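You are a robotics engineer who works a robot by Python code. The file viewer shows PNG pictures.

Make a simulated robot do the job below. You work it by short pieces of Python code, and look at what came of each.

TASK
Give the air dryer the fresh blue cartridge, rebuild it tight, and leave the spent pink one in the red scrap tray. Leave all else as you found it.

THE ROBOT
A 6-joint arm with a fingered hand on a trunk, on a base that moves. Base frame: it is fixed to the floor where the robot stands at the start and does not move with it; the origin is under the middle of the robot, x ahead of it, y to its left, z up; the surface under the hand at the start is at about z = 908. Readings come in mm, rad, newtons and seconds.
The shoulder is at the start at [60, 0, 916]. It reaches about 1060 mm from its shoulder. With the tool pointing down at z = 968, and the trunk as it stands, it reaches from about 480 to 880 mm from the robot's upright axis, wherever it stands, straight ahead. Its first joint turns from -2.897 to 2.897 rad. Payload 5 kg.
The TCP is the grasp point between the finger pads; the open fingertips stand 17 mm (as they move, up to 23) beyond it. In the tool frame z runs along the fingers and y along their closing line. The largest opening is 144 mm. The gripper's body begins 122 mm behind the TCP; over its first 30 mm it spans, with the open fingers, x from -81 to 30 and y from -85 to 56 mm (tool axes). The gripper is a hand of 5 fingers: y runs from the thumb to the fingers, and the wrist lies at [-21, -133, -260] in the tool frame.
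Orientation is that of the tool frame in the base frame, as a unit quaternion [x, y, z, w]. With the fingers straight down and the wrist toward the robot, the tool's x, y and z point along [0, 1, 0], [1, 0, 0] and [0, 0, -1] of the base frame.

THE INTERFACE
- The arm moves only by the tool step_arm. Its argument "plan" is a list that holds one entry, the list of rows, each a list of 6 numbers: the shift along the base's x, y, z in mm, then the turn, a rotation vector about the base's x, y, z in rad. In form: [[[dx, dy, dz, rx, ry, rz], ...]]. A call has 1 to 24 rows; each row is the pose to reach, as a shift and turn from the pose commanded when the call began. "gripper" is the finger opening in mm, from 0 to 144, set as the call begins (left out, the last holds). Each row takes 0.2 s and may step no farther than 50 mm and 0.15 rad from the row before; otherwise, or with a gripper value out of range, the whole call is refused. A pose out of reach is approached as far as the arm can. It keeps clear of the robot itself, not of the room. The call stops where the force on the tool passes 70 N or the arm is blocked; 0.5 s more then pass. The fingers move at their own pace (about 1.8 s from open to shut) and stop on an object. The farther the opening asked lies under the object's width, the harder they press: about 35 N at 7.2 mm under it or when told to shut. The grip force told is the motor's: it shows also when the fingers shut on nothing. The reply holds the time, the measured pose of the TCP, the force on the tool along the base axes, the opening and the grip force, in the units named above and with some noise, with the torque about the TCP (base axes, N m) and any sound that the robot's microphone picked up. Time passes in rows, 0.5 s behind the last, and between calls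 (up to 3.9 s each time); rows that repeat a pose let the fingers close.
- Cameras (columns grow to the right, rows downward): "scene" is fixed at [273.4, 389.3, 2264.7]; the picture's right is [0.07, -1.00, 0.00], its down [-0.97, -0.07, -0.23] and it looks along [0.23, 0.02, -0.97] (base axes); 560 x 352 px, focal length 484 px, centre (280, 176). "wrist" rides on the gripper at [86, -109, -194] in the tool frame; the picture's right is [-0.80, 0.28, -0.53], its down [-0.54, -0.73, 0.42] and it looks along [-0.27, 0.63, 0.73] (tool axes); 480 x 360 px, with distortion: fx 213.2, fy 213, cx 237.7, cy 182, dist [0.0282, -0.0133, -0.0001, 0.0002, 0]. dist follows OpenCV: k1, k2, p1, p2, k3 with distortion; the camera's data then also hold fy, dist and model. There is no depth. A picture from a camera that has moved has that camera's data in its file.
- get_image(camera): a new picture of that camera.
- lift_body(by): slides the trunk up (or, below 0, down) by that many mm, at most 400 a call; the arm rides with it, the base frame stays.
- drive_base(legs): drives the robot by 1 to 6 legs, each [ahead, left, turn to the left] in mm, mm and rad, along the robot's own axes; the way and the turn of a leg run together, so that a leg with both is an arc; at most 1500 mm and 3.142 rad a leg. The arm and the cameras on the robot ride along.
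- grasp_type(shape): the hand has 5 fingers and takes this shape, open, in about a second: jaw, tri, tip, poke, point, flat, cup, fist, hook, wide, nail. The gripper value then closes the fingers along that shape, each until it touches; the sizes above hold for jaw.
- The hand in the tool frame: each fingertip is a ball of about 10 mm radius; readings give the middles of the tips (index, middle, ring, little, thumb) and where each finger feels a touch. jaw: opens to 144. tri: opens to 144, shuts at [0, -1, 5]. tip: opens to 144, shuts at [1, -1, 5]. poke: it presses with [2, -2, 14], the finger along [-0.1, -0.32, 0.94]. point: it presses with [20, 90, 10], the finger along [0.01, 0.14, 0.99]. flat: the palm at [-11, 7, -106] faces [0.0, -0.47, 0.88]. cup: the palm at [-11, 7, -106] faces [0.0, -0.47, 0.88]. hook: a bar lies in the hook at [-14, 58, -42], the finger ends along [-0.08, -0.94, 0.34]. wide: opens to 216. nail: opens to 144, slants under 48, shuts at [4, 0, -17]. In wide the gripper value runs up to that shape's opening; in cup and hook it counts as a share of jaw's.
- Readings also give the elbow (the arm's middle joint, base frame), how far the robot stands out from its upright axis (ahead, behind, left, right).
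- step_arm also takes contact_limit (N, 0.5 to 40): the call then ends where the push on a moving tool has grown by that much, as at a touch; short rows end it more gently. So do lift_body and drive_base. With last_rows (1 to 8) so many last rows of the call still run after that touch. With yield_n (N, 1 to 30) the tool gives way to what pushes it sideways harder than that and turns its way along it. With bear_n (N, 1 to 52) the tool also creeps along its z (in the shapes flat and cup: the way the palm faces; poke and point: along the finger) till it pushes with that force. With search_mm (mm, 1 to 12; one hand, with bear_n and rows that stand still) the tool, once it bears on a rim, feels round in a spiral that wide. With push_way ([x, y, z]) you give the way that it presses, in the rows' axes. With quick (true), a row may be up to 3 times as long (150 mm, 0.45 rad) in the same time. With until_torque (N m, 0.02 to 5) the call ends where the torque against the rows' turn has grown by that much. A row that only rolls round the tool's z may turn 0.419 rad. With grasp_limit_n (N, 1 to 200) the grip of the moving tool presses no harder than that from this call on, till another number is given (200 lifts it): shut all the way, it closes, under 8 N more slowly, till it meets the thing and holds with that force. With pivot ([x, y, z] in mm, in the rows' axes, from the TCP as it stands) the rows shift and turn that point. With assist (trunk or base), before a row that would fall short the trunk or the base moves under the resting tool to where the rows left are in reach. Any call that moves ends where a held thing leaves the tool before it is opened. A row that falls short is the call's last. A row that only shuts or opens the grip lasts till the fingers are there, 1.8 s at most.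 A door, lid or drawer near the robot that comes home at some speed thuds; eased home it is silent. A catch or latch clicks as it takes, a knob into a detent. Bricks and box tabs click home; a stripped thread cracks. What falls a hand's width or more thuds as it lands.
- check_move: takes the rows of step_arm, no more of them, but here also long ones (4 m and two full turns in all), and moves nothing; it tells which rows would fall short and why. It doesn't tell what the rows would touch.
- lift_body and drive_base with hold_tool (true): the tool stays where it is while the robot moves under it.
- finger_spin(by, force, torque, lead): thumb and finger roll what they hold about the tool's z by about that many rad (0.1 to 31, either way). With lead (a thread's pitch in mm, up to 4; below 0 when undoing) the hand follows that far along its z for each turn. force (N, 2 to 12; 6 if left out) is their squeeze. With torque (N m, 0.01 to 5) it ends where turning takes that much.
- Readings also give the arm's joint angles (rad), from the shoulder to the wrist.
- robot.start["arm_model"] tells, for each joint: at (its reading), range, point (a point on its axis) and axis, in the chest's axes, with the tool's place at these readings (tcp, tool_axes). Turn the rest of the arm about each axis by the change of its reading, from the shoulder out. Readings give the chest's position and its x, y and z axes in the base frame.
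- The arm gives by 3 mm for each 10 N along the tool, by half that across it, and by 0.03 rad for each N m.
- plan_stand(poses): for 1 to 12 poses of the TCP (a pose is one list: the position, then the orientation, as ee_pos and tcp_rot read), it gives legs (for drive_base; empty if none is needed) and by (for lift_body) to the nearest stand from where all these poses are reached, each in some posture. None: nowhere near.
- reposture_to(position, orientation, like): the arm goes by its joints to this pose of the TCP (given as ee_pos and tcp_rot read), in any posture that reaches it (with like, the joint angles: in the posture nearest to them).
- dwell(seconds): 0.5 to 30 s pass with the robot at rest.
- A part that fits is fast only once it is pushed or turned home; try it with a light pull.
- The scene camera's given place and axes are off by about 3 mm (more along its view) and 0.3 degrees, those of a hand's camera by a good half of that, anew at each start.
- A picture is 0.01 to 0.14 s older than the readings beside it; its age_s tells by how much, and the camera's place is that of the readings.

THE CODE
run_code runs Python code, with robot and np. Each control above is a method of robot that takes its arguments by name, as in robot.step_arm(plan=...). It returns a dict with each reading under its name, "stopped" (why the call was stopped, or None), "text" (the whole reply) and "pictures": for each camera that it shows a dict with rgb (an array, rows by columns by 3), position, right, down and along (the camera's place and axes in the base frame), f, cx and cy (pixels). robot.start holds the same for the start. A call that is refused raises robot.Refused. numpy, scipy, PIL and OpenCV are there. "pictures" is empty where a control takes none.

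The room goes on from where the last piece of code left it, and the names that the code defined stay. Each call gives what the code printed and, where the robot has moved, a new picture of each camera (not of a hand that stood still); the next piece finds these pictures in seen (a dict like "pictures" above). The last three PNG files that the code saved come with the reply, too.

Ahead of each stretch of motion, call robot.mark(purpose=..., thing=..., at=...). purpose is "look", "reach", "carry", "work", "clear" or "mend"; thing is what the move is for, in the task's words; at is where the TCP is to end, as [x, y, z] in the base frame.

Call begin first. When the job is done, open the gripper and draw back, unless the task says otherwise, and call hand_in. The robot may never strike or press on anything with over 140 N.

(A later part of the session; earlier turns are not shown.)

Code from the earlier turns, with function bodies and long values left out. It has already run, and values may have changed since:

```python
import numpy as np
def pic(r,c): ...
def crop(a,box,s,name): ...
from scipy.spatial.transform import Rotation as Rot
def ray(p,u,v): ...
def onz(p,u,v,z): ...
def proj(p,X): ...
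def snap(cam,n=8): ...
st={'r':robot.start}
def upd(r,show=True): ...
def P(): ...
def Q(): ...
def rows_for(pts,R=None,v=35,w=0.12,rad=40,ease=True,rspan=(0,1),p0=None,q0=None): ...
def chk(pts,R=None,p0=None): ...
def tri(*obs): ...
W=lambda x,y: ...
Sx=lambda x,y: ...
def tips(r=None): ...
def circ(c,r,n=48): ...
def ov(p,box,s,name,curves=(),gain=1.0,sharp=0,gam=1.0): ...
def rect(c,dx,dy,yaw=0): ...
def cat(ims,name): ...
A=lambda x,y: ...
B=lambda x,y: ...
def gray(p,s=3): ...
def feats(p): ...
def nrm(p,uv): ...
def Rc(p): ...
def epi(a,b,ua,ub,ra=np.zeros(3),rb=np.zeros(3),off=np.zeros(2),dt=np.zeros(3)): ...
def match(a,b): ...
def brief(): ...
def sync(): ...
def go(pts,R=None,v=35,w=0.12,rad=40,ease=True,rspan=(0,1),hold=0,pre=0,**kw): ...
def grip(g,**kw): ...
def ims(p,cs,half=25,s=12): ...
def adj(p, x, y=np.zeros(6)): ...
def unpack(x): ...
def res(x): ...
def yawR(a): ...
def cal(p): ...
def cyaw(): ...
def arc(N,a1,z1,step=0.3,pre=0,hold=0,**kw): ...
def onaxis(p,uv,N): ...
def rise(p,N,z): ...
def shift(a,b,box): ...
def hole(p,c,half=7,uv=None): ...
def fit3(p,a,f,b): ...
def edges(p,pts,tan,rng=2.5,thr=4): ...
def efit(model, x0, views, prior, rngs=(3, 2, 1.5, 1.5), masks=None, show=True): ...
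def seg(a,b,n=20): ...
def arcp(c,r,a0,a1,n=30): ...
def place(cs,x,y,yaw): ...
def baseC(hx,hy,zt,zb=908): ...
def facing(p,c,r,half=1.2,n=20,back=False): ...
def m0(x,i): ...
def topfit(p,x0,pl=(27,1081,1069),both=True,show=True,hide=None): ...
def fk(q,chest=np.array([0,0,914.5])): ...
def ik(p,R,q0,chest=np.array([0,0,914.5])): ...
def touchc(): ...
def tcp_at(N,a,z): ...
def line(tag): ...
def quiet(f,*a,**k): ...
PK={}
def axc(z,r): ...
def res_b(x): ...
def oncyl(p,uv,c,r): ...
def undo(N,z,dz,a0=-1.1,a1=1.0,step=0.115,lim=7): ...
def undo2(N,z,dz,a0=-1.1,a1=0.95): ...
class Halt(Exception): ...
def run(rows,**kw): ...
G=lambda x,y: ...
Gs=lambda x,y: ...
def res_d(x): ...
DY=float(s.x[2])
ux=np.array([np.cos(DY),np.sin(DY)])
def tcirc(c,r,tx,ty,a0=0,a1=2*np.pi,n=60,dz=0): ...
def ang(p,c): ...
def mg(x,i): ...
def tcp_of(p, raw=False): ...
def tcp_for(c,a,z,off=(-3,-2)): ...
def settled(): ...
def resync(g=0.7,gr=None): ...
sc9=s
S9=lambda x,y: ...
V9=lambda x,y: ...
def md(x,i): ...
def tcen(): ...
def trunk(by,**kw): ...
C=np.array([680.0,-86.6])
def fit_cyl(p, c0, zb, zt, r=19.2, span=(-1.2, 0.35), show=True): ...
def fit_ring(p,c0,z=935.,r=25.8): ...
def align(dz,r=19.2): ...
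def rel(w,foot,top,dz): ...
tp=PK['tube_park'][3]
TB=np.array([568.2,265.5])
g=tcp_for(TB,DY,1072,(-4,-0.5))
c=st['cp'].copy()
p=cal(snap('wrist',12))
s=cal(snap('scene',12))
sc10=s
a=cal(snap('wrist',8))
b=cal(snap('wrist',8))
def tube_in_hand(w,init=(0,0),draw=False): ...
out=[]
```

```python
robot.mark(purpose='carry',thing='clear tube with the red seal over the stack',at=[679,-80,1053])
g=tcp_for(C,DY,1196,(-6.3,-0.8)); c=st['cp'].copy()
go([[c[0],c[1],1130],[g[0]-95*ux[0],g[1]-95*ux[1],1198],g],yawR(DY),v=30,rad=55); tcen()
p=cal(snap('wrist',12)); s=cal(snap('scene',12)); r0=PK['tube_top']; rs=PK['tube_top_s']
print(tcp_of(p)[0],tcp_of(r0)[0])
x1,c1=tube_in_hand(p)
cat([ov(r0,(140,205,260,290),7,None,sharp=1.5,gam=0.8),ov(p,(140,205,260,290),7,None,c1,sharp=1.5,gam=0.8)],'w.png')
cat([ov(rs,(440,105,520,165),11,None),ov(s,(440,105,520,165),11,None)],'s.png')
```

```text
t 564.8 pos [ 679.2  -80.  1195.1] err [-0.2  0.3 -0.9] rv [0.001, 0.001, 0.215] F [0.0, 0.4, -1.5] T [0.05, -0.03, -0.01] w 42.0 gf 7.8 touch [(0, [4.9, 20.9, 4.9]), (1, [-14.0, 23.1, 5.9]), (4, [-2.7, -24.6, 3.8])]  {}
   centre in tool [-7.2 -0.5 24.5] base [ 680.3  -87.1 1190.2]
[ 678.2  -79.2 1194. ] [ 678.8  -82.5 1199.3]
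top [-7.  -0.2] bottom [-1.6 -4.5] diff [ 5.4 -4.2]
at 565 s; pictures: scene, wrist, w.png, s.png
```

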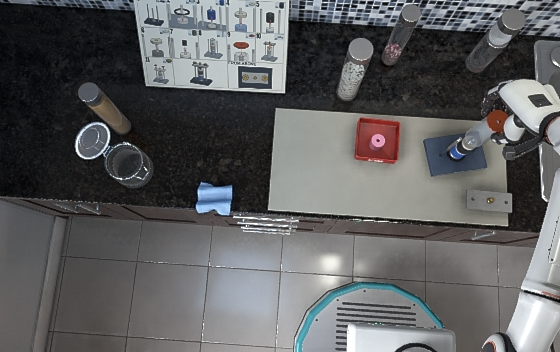

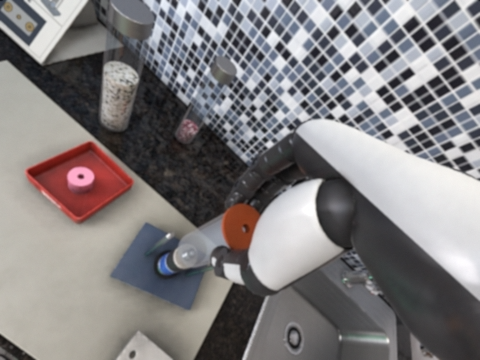

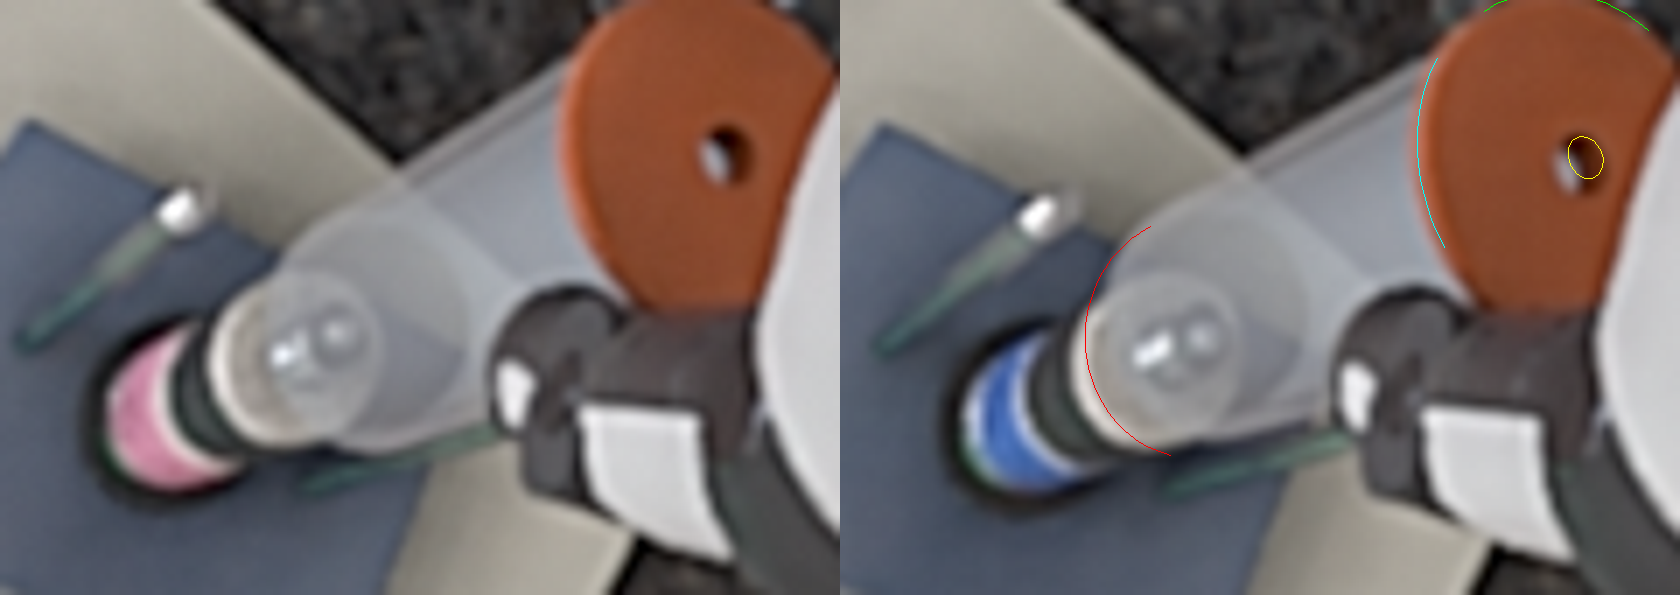

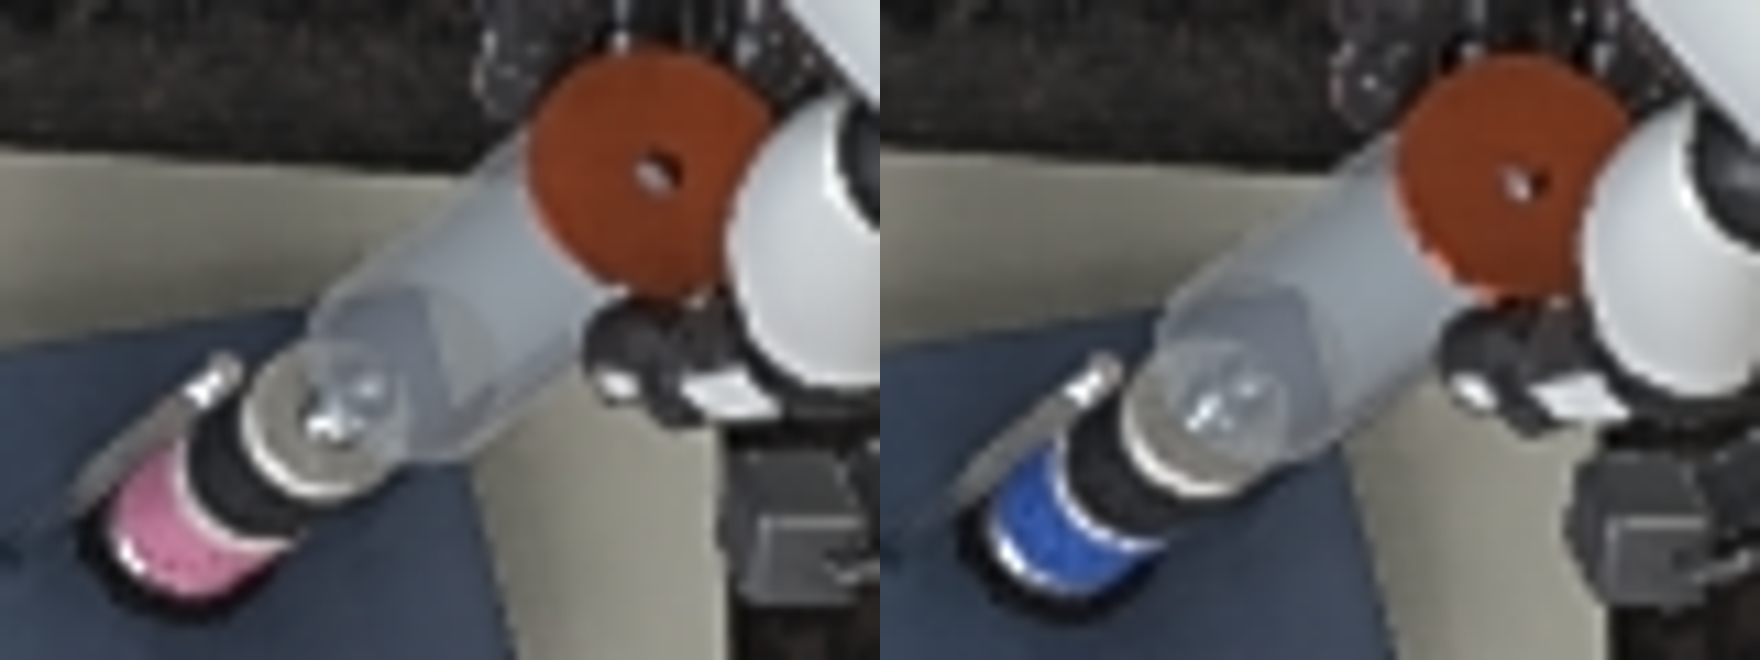

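```python
def tube_fit(w,s,x0):
    t,Rt=tcp_of(w); zt=t[2]+15.5; zb=t[2]-119; res=[]; cur=[]
    for v in (w,s):
        def m(x,i):
            ct=np.array([x[0],x[1],zt]); cb=np.array([x[2],x[3],zb]); a=ang(v,cb); cs=[]
            for sg,f0,f1 in ((-1,0.0,0.8),(1,0.0,0.25 if v is w else 0.6)):
                pts=[]
                for f in np.linspace(f0,f1,30):
                    c=cb+(ct-cb)*f; d=np.linalg.norm((v['position']-c)[:2]); aa=ang(v,c)+sg*np.arccos(24.6/d); pts.append(c+24.6*np.array([np.cos(aa),np.sin(aa),0]))
                cs.append(np.array(pts))
            cs+=[arcp(cb,24.6,a-1.4,a-0.3,16),arcp(cb,24.6,a+0.9,a+1.4,8),arcp(cb,21,a+np.pi-1.1,a+np.pi+1.1,30)]
            cs+=[arcp(ct,26.4,a-2.6,a-1.35,30),arcp(ct-[0,0,4],26.4,a-1.0,a+0.1,20)]
            return cs
        x=efit(m,x0,[v],[4,4,4,4],rngs=(1.5,1.2,1),show=False); res.append(x); cur.append(m(x,0))
    return res,cur
def stack_in(v):
    def m(x,i):
        a=ang(v,np.array([*x,932])); return [arcp([*x,932],27.2,a-1.5,a+1.5,60)]
    return efit(m,C+[1,0],[v],[3,3],rngs=(1.5,1.2,1),show=False)
R_,cu0=tube_fit(r0,rs,[680,-86.5,680,-86.5]); N_,cu1=tube_fit(p,s,[680,-86.5,680.5,-83])
for i,(v0,v1) in enumerate(((r0,p),(rs,s))):
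    k0,k1=stack_in(v0),stack_in(v1); print('ref',R_[i]-np.r_[k0,k0],'now',N_[i]-np.r_[k1,k1],'diff',N_[i]-np.r_[k1,k1]-R_[i]+np.r_[k0,k0],k0,k1)
cat([ov(r0,(140,205,260,290),7,None,cu0[0],sharp=1.5,gam=0.8),ov(p,(140,205,260,290),7,None,cu1[0],sharp=1.5,gam=0.8)],'w.png')
cat([ov(rs,(440,105,520,165),11,None,cu0[1]),ov(s,(440,105,520,165),11,None,cu1[1])],'s.png')
```

```text
ref [-1.7 -0.3 -2.4 -1.5] now [-0.5 -0.4 -1.7  3.7] diff [ 1.2 -0.1  0.7  5.2] [680.7 -86.2] [680.5 -86. ]
ref [-2.  -0.5 -2.9 -1.4] now [-1.4 -0.3 -1.2  4. ] diff [0.5 0.2 1.7 5.4] [682.9 -86.6] [682.9 -86.8]
at 565 s; pictures: w.png, s.png
```

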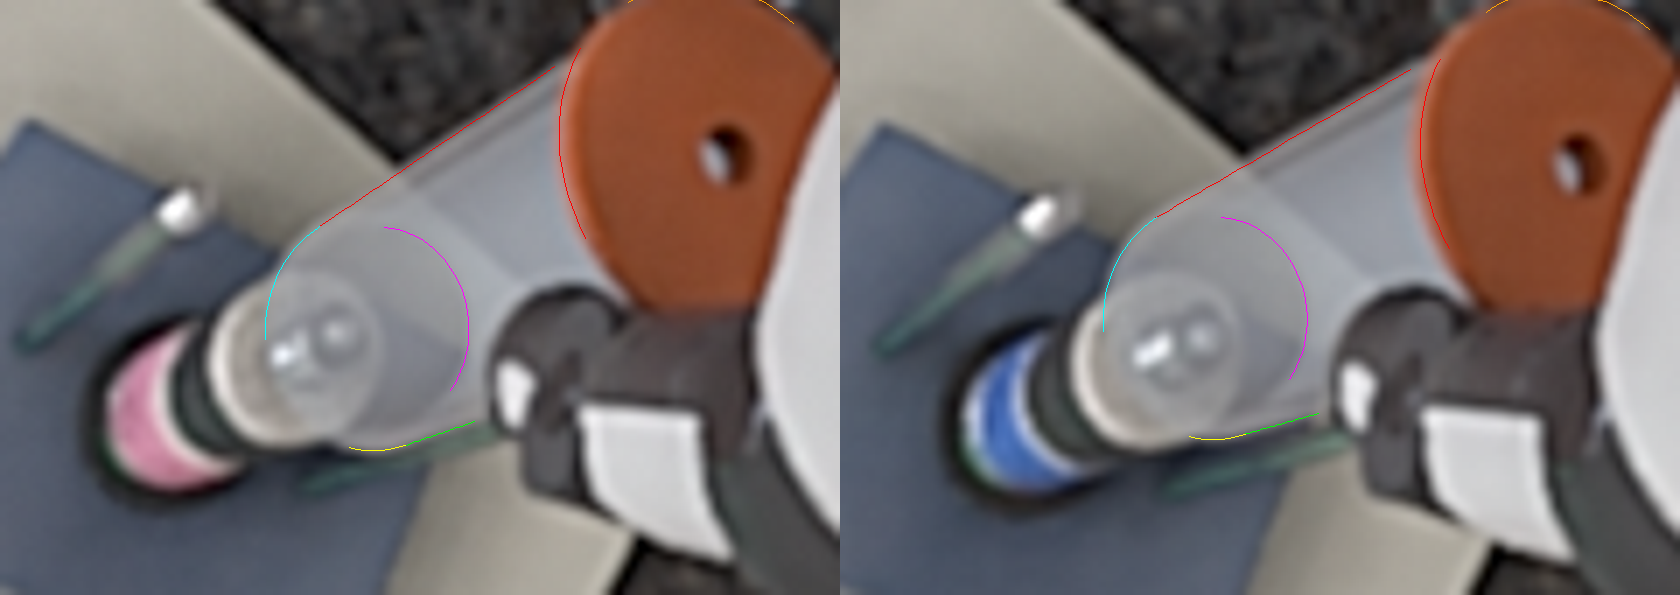

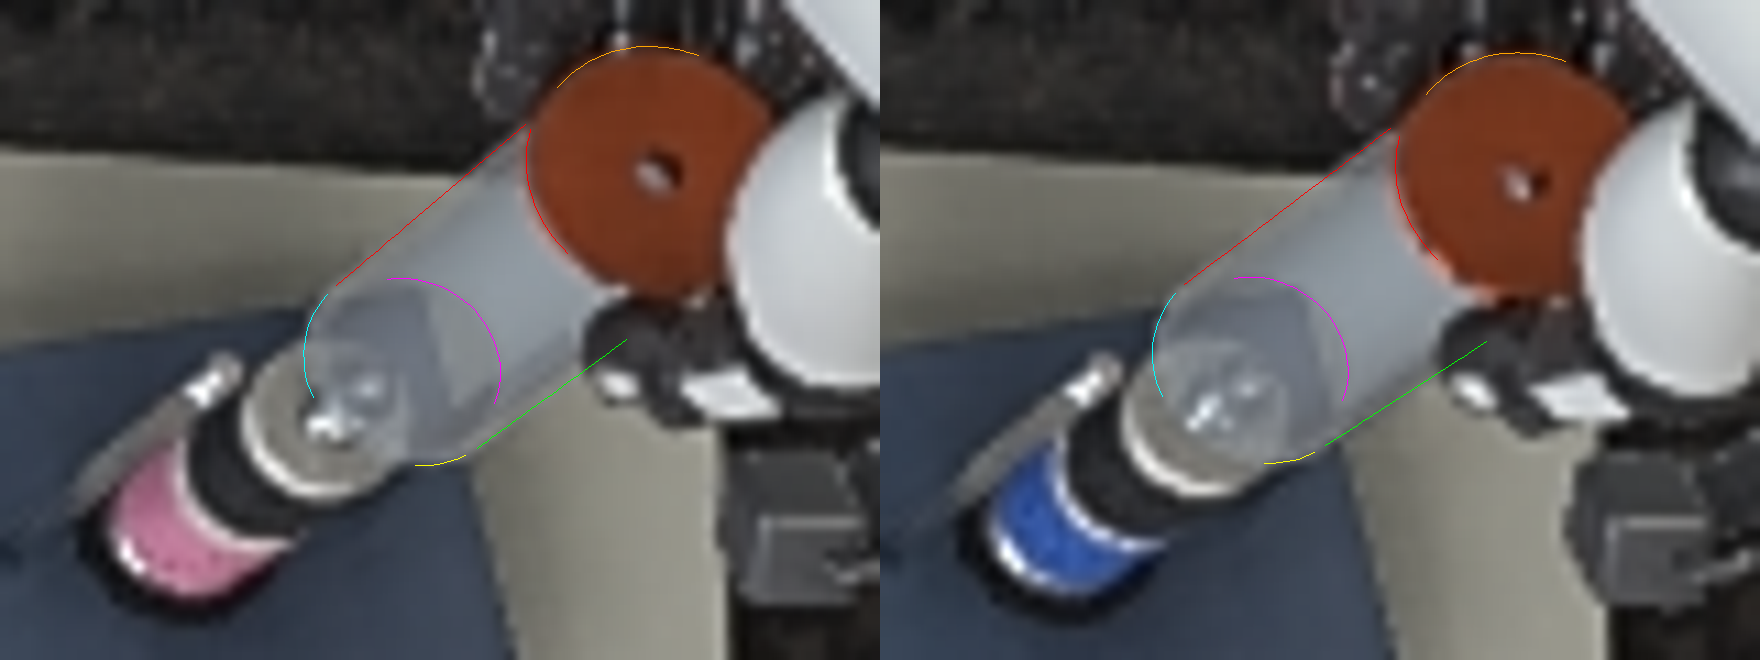

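```python
RT=Rot.from_rotvec([-0.036,0,0])*yawR(DY)
go([st['cp']+[0.3,-0.5,-28]],RT,v=7,contact_limit=2)
def disc_in(v):
    def m(x,i):
        c=np.array([*x[:2],1029.7]); a=ang(v,c); return [arcp(c,x[2],a-1.3,a+1.3,50)]
    return efit(m,[*(C+[1,0]),19.6],[v],[3,3,0.05],rngs=(1.5,1.2,1),show=False)[:2],m
def tube_check(x0=[680.5,-86.5,680.5,-86.5]):
    p=cal(snap('wrist',12)); s=cal(snap('scene',16)); N_,cu=tube_fit(p,s,x0)
    for i,v in enumerate((p,s)):
        k=stack_in(v); print('ring',k,'tube-ring',N_[i]-np.r_[k,k])
    cat([ov(p,(150,210,250,290),9,None,cu[0],sharp=1.5,gam=0.8),ov(s,(445,110,510,165),13,None,cu[1])],'w.png'); return p,s
p,s=tube_check()
print('upper disc - ring, scene',disc_in(sc10)[0]-stack_in(sc10),'before',disc_in(sc9)[0]-stack_in(sc9),'wrist',disc_in(PK['carbon_in'])[0]-stack_in(PK['carbon_in']))
```

```text
t 566.6 pos [ 678.8  -80.  1168.8] err [-0.9  0.8  0.8] rv [-0.031, 0.006, 0.215] F [0.2, -0.1, -1.3] T [0.02, 0.02, -0.03] w 42.0 gf 8.0 touch [(0, [4.0, 20.8, 5.1]), (1, [-13.9, 22.9, 5.7]), (4, [-2.7, -24.8, 4.1])]  {}
ring [680.6 -86.6] tube-ring [-0.6 -0.2 -1.  -0. ]
ring [683.  -86.8] tube-ring [-1.2 -0.7 -0.7 -0.4]
upper disc - ring, scene [-0.6 -0.2] before [-1.1 -0.3] wrist [-0.4 -0.1]
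at 567 s; pictures: scene, wrist, w.png
```

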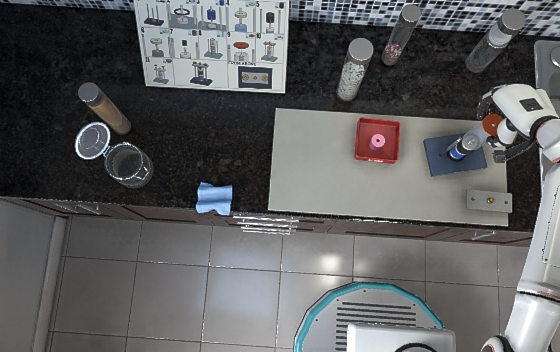

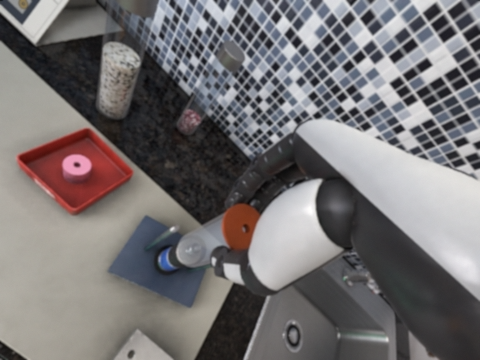

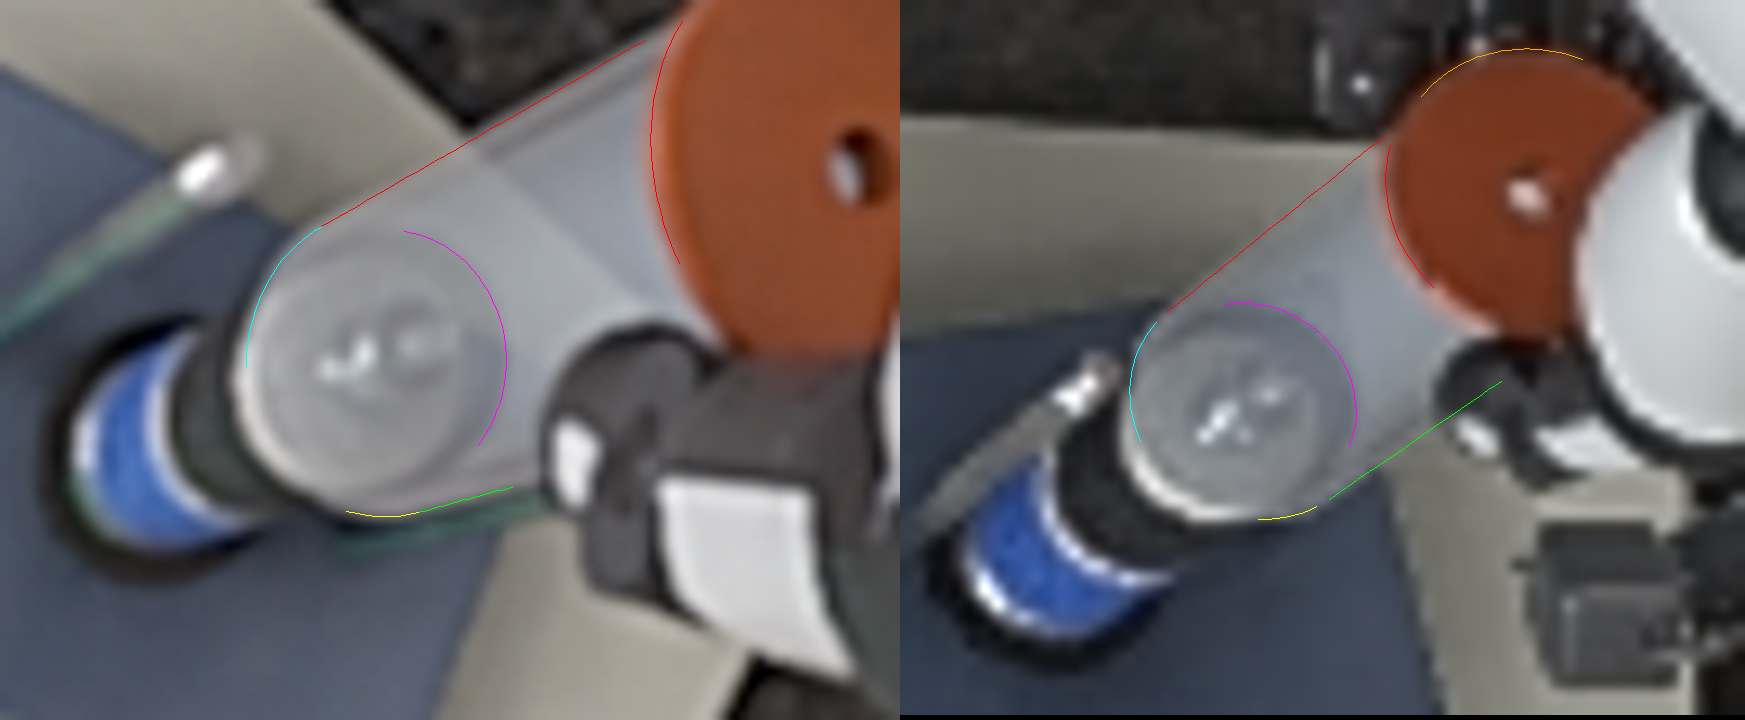

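```python
import inspect
print(P(),st['cp'],Rot.from_quat(Q()).as_rotvec() if not hasattr(Q(),'as_rotvec') else Q().as_rotvec())
from PIL import Image
w=robot.get_image(camera='wrist'); s=robot.get_image(camera='scene')
print(w.keys())
Image.fromarray(w['pictures']['wrist']['rgb']).resize((960,720),Image.LANCZOS).save('w.png')
Image.fromarray(s['pictures']['scene']['rgb']).resize((1120,704),Image.LANCZOS).save('s.png')
```

```text
[ 678.8  -80.  1168.8] [ 679.7  -80.8 1168. ] [ 2.   2.4 -0. ]
dict_keys(['stopped', 'text', 'taken', 'pictures'])
at 567 s; pictures: w.png, s.png
```

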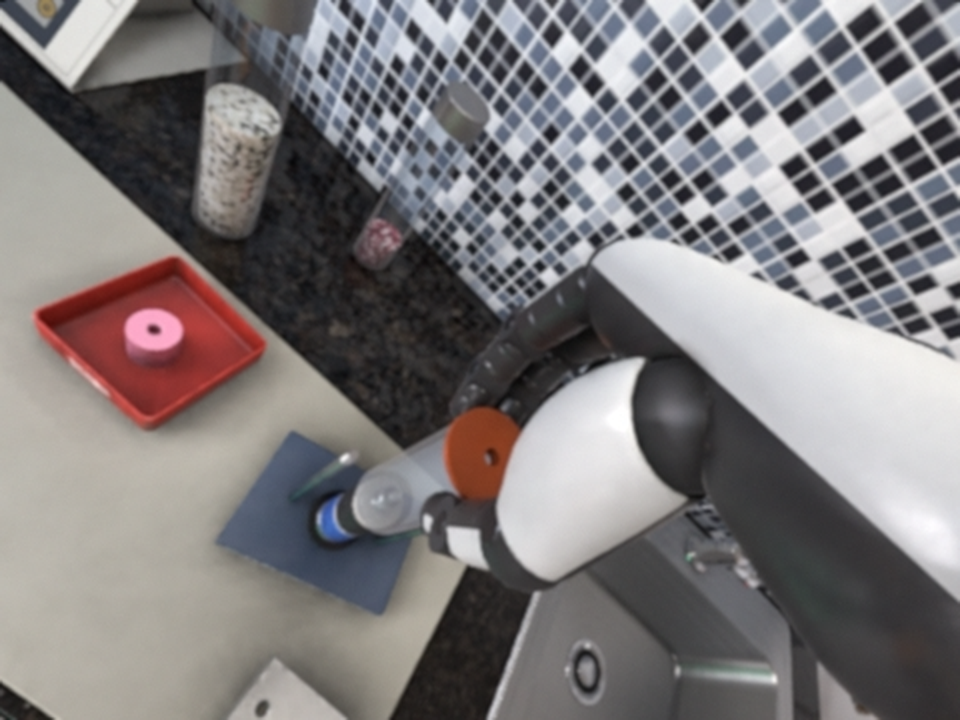

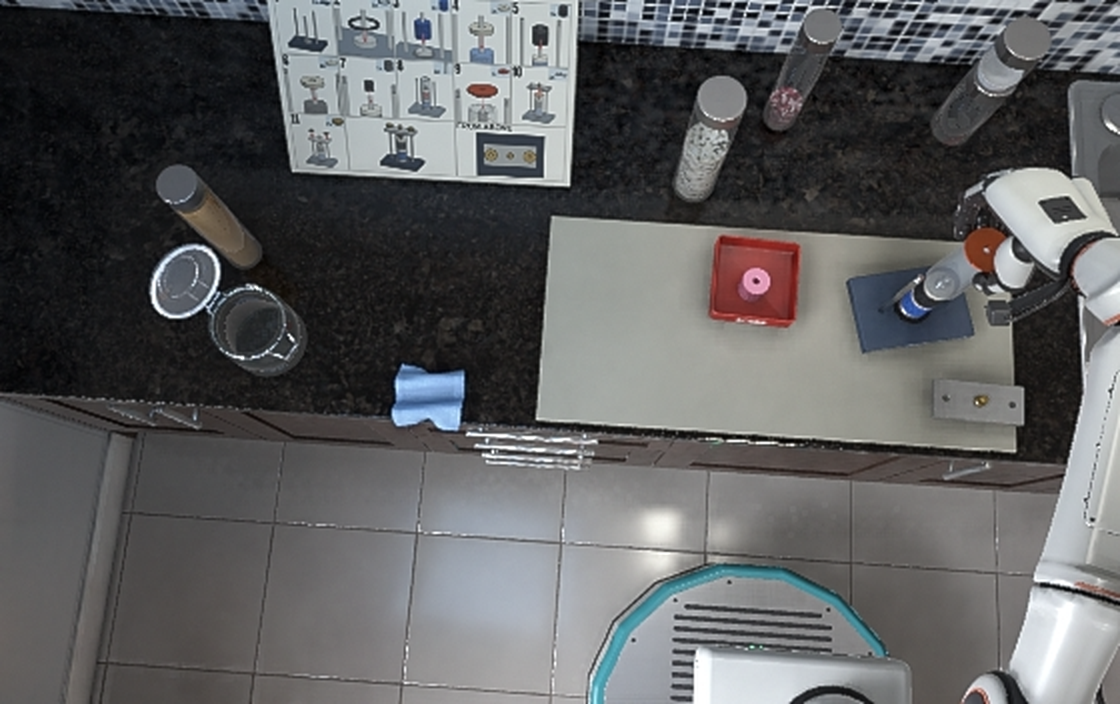

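```python
robot.mark(purpose='carry',thing='clear tube with the red seal over the stack',at=[679,-80,1053])
r=trunk(-104,contact_limit=2.5)
if r['stopped']: sync()
print(r['text'])
```

```text
trunk t 573.5 dz -103.1 pos [ 679.9  -80.7 1065. ] moved [   1.1   -0.7 -103.8] F [-0.3, 0.2, -1.3] w 41.6 gf 8.0 touch [(0, [4.5, 20.6, 5.5]), (1, [-14.0, 22.6, 6.4]), (4, [-2.3, -24.8, 3.4])] None [-335.0, 255.0]
t: 573.5
ee_pos: [679.9, -80.7, 1065.0]
tcp_rot: [0.627, 0.779, -0.013, 0.009]
ft_force: [-0.3, 0.2, -1.3]
ft_torque: [0.03, 0.0, 0.02]
width: 41.6
finger_force: 8.0
shape: jaw
fingertips: [[7.6, 28.3, 4.5], [-16.0, 31.5, 6.3], [-39.1, 23.6, 0.1], [-60.9, 26.9, -17.2], [0.6, -32.7, 4.1]]
touch: [[4.5, 20.6, 5.5], [-14.0, 22.6, 6.4], -, -, [-2.3, -24.8, 3.4]]
joint angles: [0.243, 0.173, 0.0, 1.353, -0.051, 1.222, -0.878]
elbow: [157.9, -25.3, 1271.6]
trunk travel left (down, up): [-335.0, 255.0]
robot x, y, heading: [-0.2, 0.7, 0.001]
stands out: [767.0, 319.0, 319.0, 319.0]
chest position: [2.1, -0.2, 928.5]
chest axes: [[1.0, 0.0, -0.0011], [0.0, 1.0, -0.0001], [0.0011, 0.0001, 1.0]]
at 574 s; pictures: scene, wrist
```

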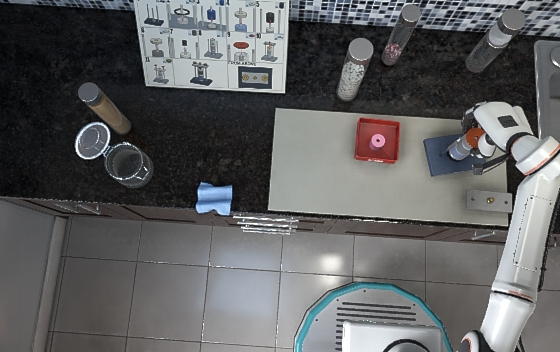

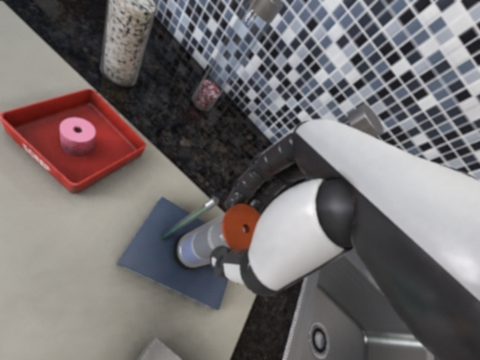

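```python
p=cal(snap('wrist',12)); s=cal(snap('scene',16))
print(PK.keys())
cat([ov(p,(155,185,275,290),7,None,[],sharp=1.5,gam=0.8),ov(s,(435,115,500,175),12,None,[])],'w.png')
```

```text
dict_keys(['nutR_pic', 'nutR_tcp', 'nutL_pic', 'nutL_tcp', 'plate_grasp', 'plate_up', 'plate_park', 'tube_grasp', 'tube_mid', 'tube_top', 'tube_top_s', 'tube_park', 'stack_view', 'spring_grasp', 'spring_up', 'spring_park', 'carbon_grasp', 'carbon_up', 'carbon_park', 'disc_grasp', 'blue_park', 'pink_grasp', 'pink_up', 'blue_grasp', 'blue_in', 'carbon_grasp2', 'carbon_in', 'spring_grasp2', 'tube_grasp2'])
at 574 s; pictures: w.png
```

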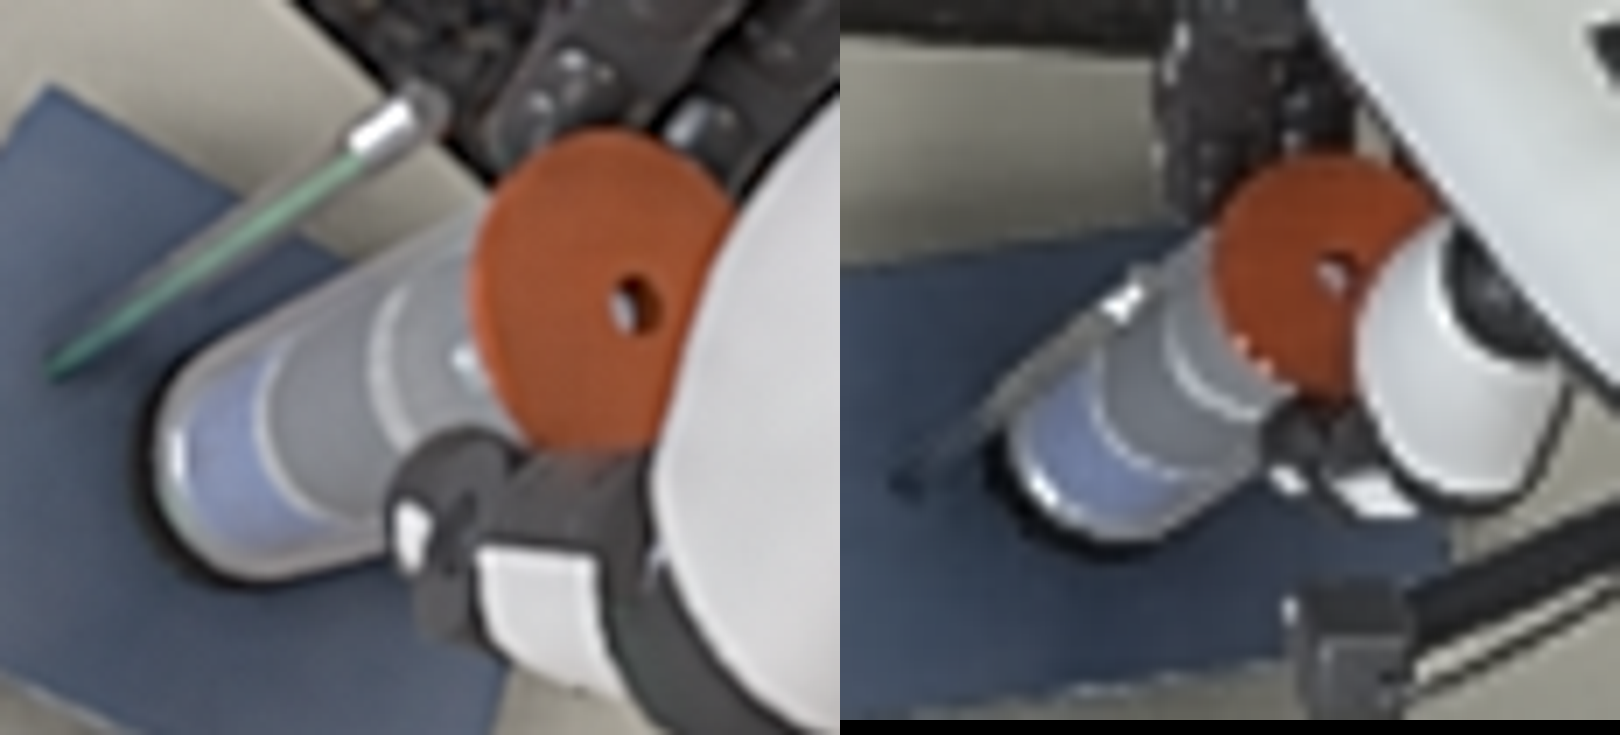

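```python
r=trunk(-16,contact_limit=3)
if r['stopped']: sync()
print(settled()[0])
p=cal(snap('wrist',12)); s=cal(snap('scene',16))
cat([ov(p,(155,185,275,290),7,None,[],sharp=1.5,gam=0.8),ov(s,(435,115,500,175),12,None,[])],'w.png')
```

```text
trunk t 575.1 dz -12.5 pos [ 678.8  -81.8 1053.8] moved [ -1.1  -1.1 -11.2] F [0.4, 1.1, 0.8] w 41.1 gf 8.0 touch [(0, [3.6, 20.9, 5.0]), (1, [-13.6, 23.0, 6.5]), (4, [-1.5, -25.2, 3.5])] the force on the tool changed by as much as was asked; the commanded pose is now the measured one [-325.0, 265.0]
[ 678.5  -79.7 1053.2]
at 575 s; pictures: scene, wrist, w.png
```

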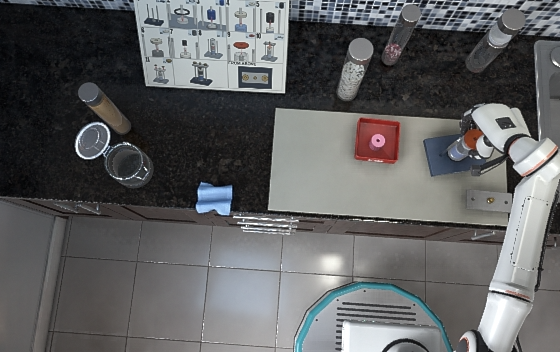

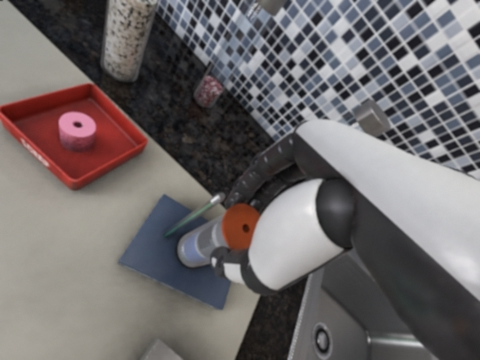

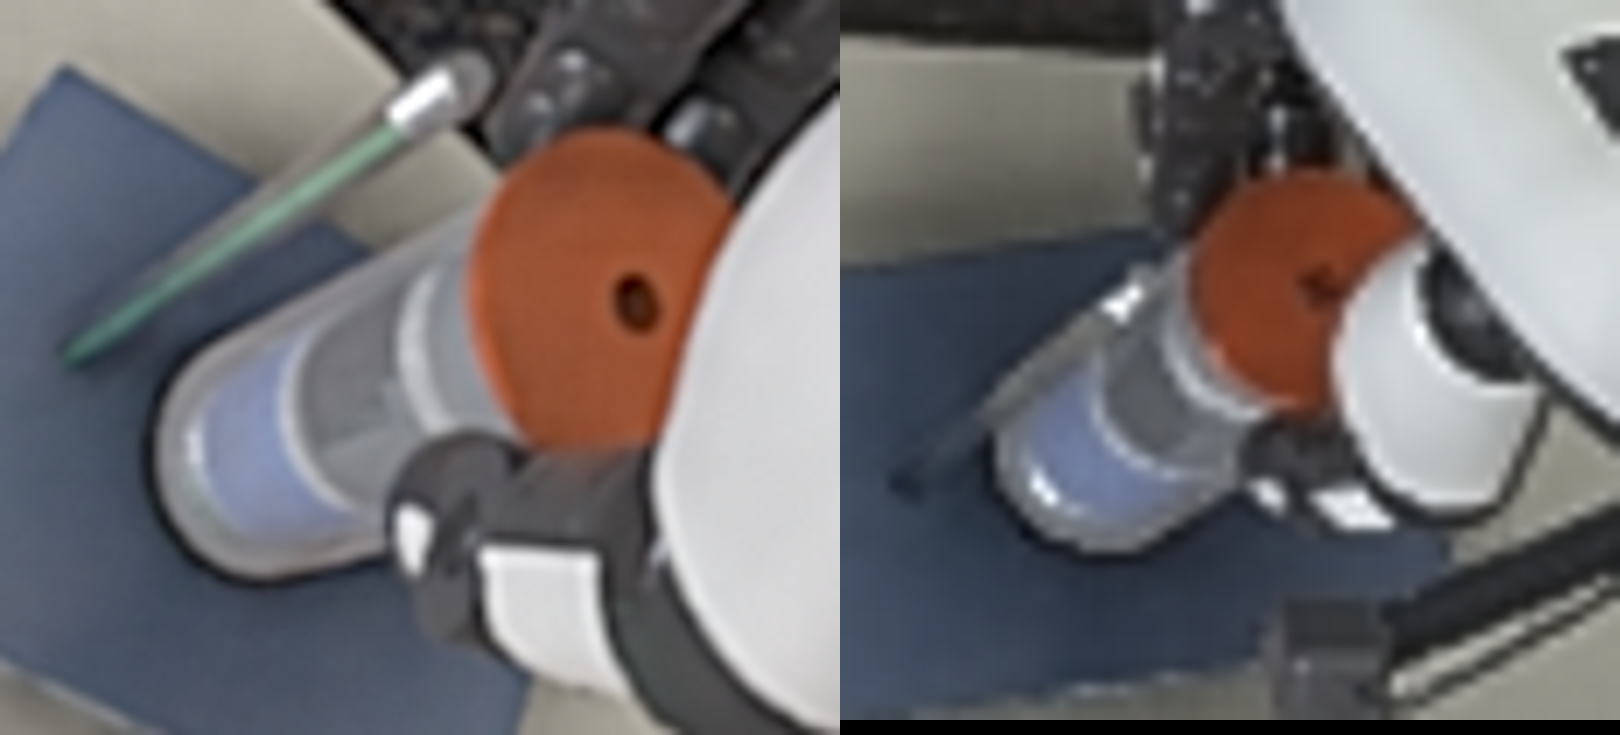

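```python
st['cp']=np.array([678.6,-80.3,1053.2]); st['cq']=settled()[1]
robot.mark(purpose='clear',thing='clear tube with the red seal',at=[678.6,-80.3,1128])
r=grip(76)
r=go([[678.6,-80.3,1128]],yawR(DY),v=25,contact_limit=None) if False else go([[678.6,-80.3,1128]],yawR(DY),v=22,rspan=(0.5,1))
p=cal(snap('wrist',12)); s=cal(snap('scene',16))
print(settled()[0])
cu=[circ(np.r_[C,1068.5],26.3)] if True else []
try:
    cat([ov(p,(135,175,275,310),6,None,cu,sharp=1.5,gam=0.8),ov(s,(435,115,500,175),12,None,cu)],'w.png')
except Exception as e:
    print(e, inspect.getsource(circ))
```

```text
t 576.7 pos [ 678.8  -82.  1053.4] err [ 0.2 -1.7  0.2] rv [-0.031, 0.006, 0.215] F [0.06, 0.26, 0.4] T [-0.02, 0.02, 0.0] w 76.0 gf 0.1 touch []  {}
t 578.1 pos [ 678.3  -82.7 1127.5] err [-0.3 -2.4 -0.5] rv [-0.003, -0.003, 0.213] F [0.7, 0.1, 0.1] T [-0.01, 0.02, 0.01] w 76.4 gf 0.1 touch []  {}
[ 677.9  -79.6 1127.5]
at 578 s; pictures: scene, wrist, w.png
```

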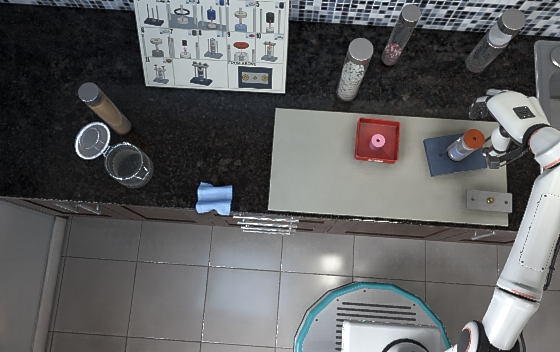

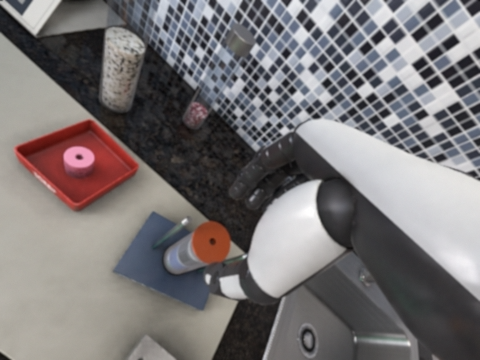

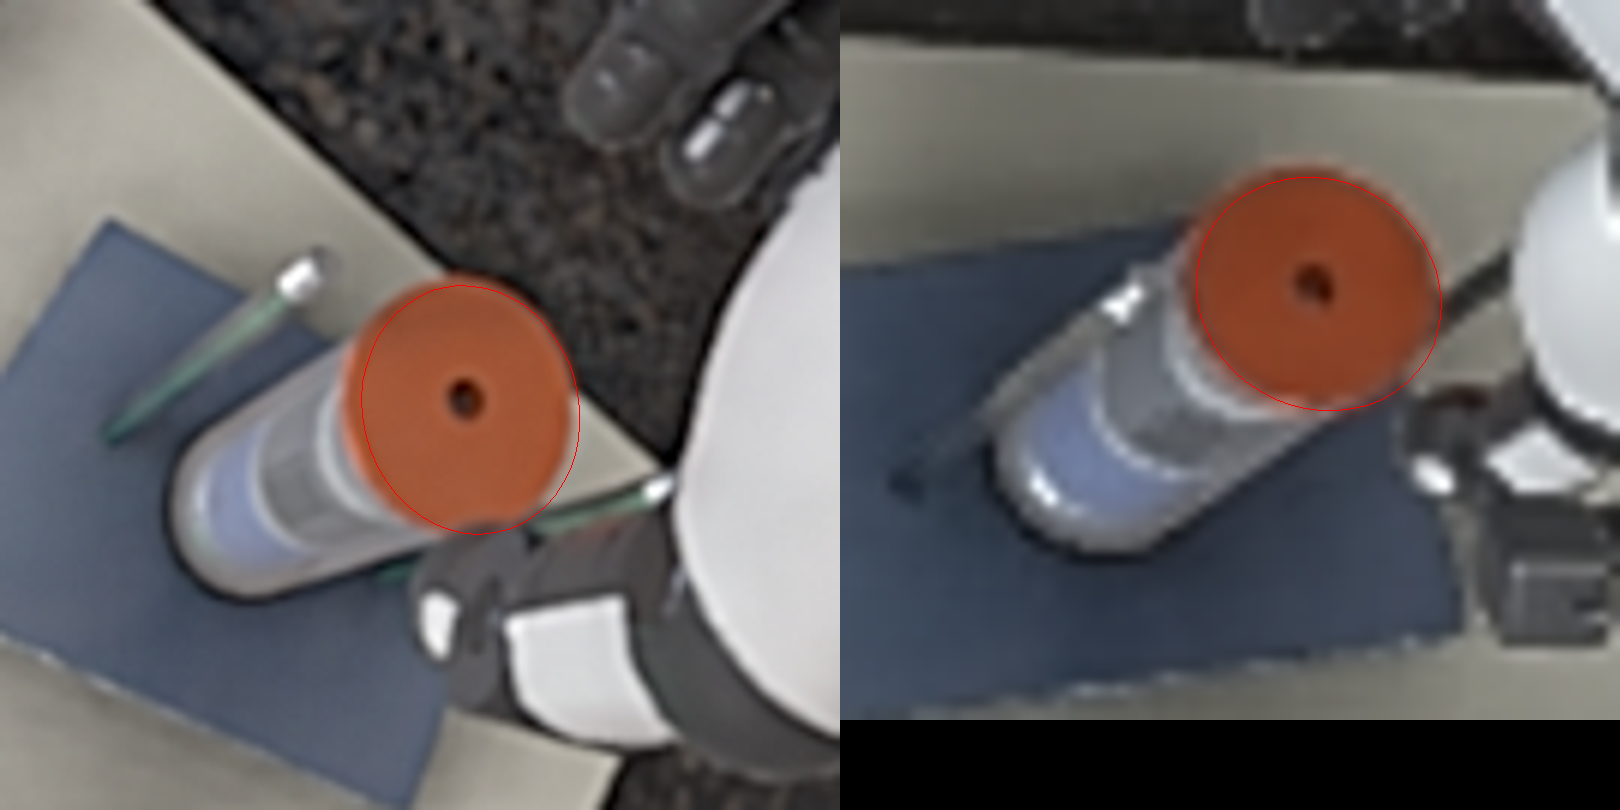

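```python
PK['tube_in']=p; PK['tube_in_s']=s
def seal_fit(v,z=1068.5,free=False):
    def m(x,i):
        c=np.array([x[0],x[1],z]); a=ang(v,c)
        return [arcp(c,x[2],a+1.3,a+2*np.pi-1.6,60),arcp(c-[0,0,4],x[2],a-1.1,a+0.6,20)]
    x=efit(m,[*(C+[1,1]),26.3],[v],[3,3,0.5],rngs=(2,1.5,1.2,1),show=False); return x,m(x,0)
cu=[]
for v in (p,s):
    x,c=seal_fit(v); k=stack_in(v); print('seal',x,'ring',k,'diff',x[:2]-k); cu.append(c)
# reference scene pictures
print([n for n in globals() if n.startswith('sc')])
cat([ov(p,(135,175,275,310),6,None,cu[0],sharp=1.5,gam=0.8),ov(s,(435,115,500,175),12,None,cu[1])],'w.png')
g=PK['tube_grasp']; print(g[0],g[2]); 
cat([ov(cal(g[3]),(135,175,275,310),6,None,[],sharp=1.5,gam=0.8),ov(cal(PK['plate_up']),(135,175,275,310),6,None,[],sharp=1.5,gam=0.8)],'w2.png')
```

```text
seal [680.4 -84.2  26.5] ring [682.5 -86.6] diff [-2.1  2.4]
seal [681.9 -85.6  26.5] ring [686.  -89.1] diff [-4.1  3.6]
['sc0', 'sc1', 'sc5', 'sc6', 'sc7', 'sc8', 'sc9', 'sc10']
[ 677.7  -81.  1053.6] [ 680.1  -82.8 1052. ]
at 578 s; pictures: w.png, w2.png
```

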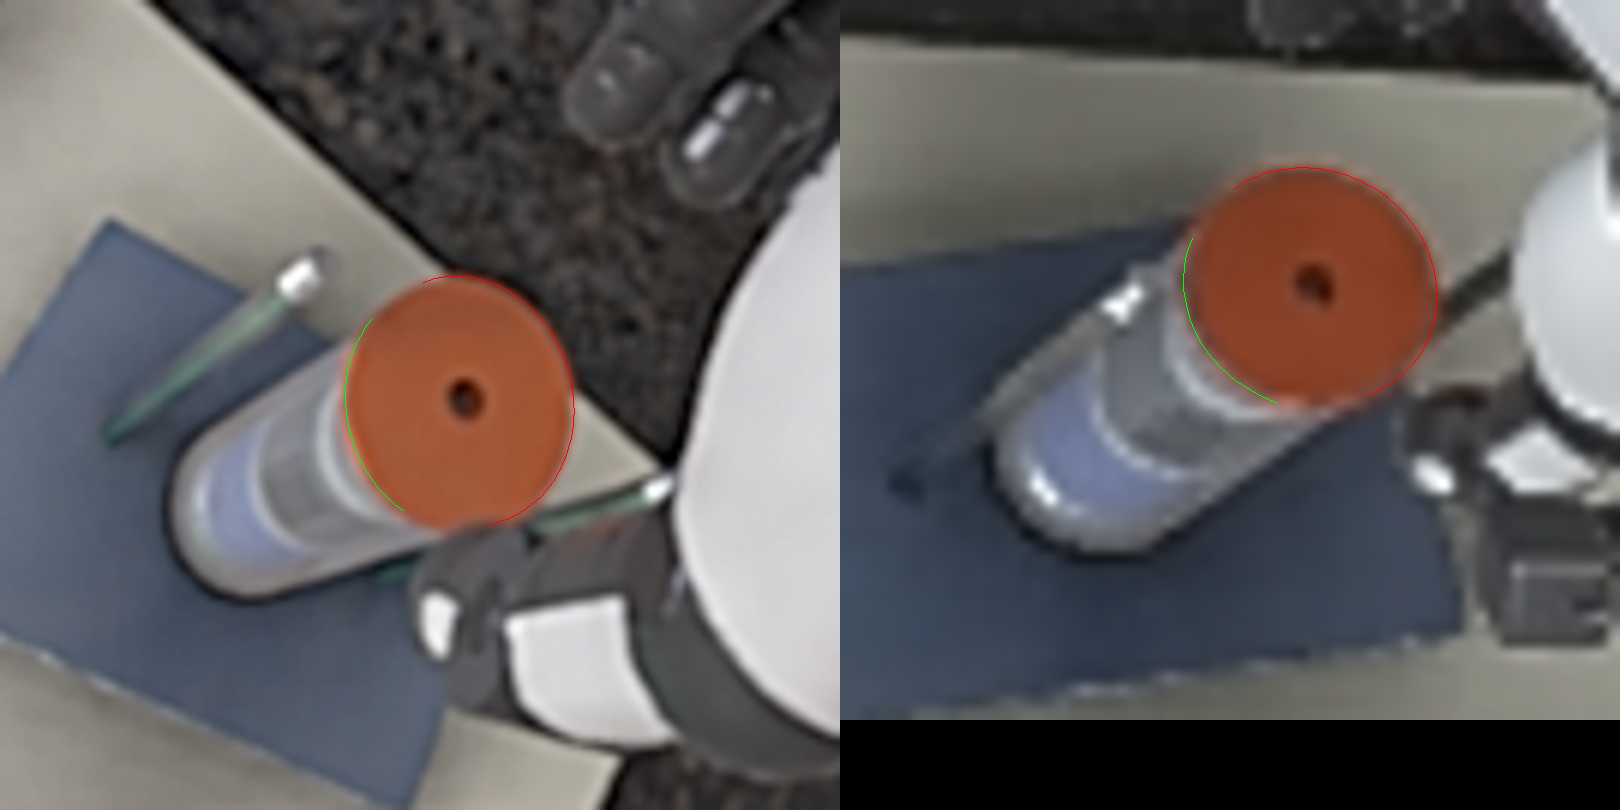

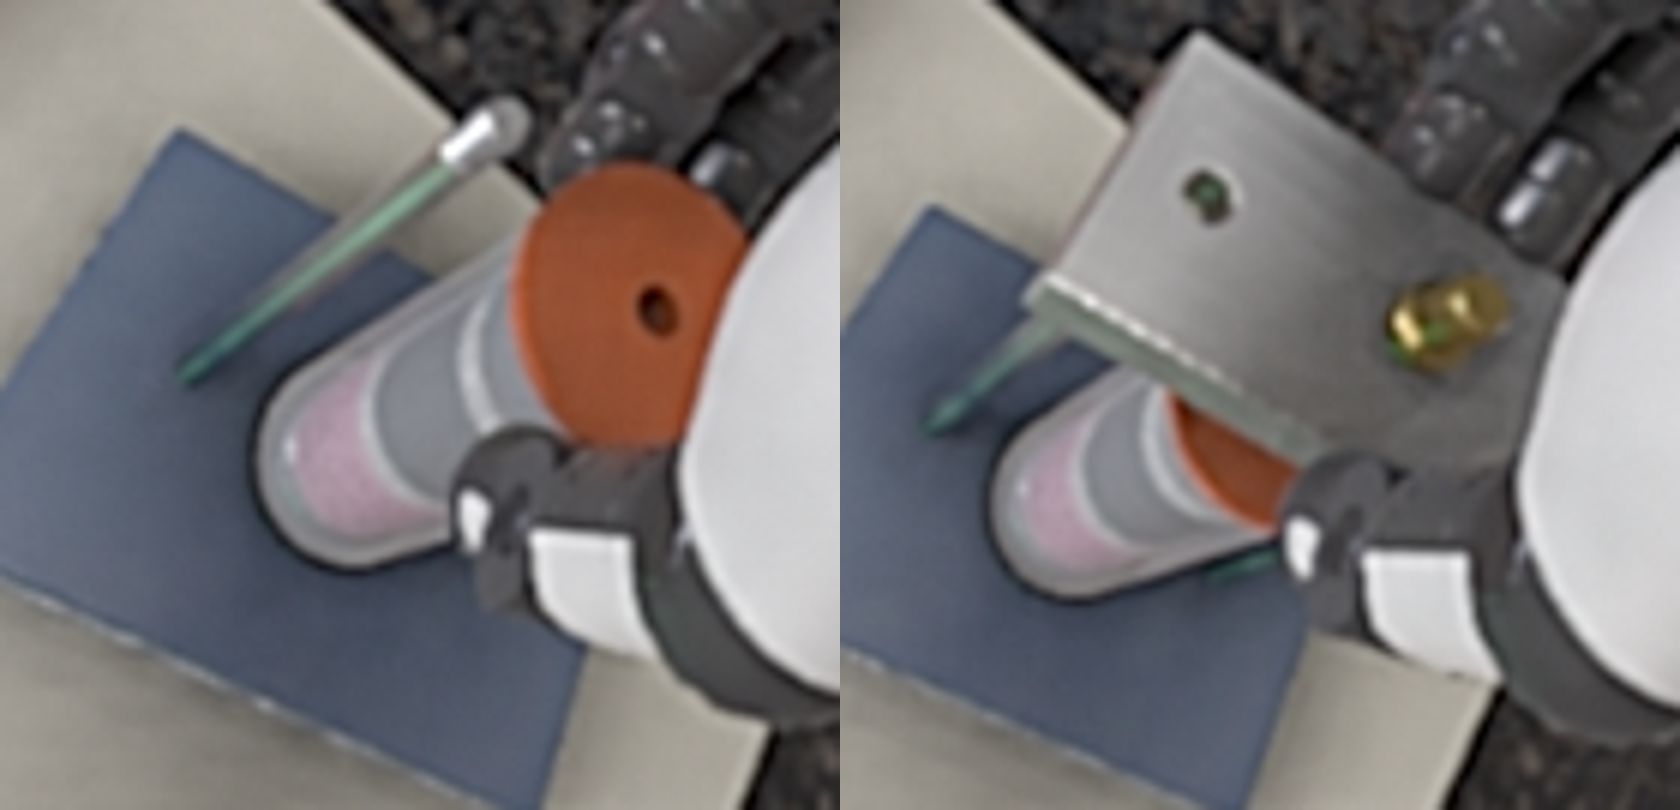

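```python
ims=[ov(cal(globals()[n]),(415,120,505,190),4,None,[]) for n in ('sc5','sc6','sc7','sc8','sc9','sc10')]
cat(ims[:3],'w.png'); cat(ims[3:],'w2.png')
for n in ('sc8','sc9','sc10'):
    print(n,shift(globals()[n],s,(420,132,445,180)))
```

```text
sc8 [0.03999999910593033, -0.11999999731779099]
sc9 [0.15000000596046448, -0.11999999731779099]
sc10 [0.17000000178813934, -0.10999999940395355]
at 578 s; pictures: w.png, w2.png
```

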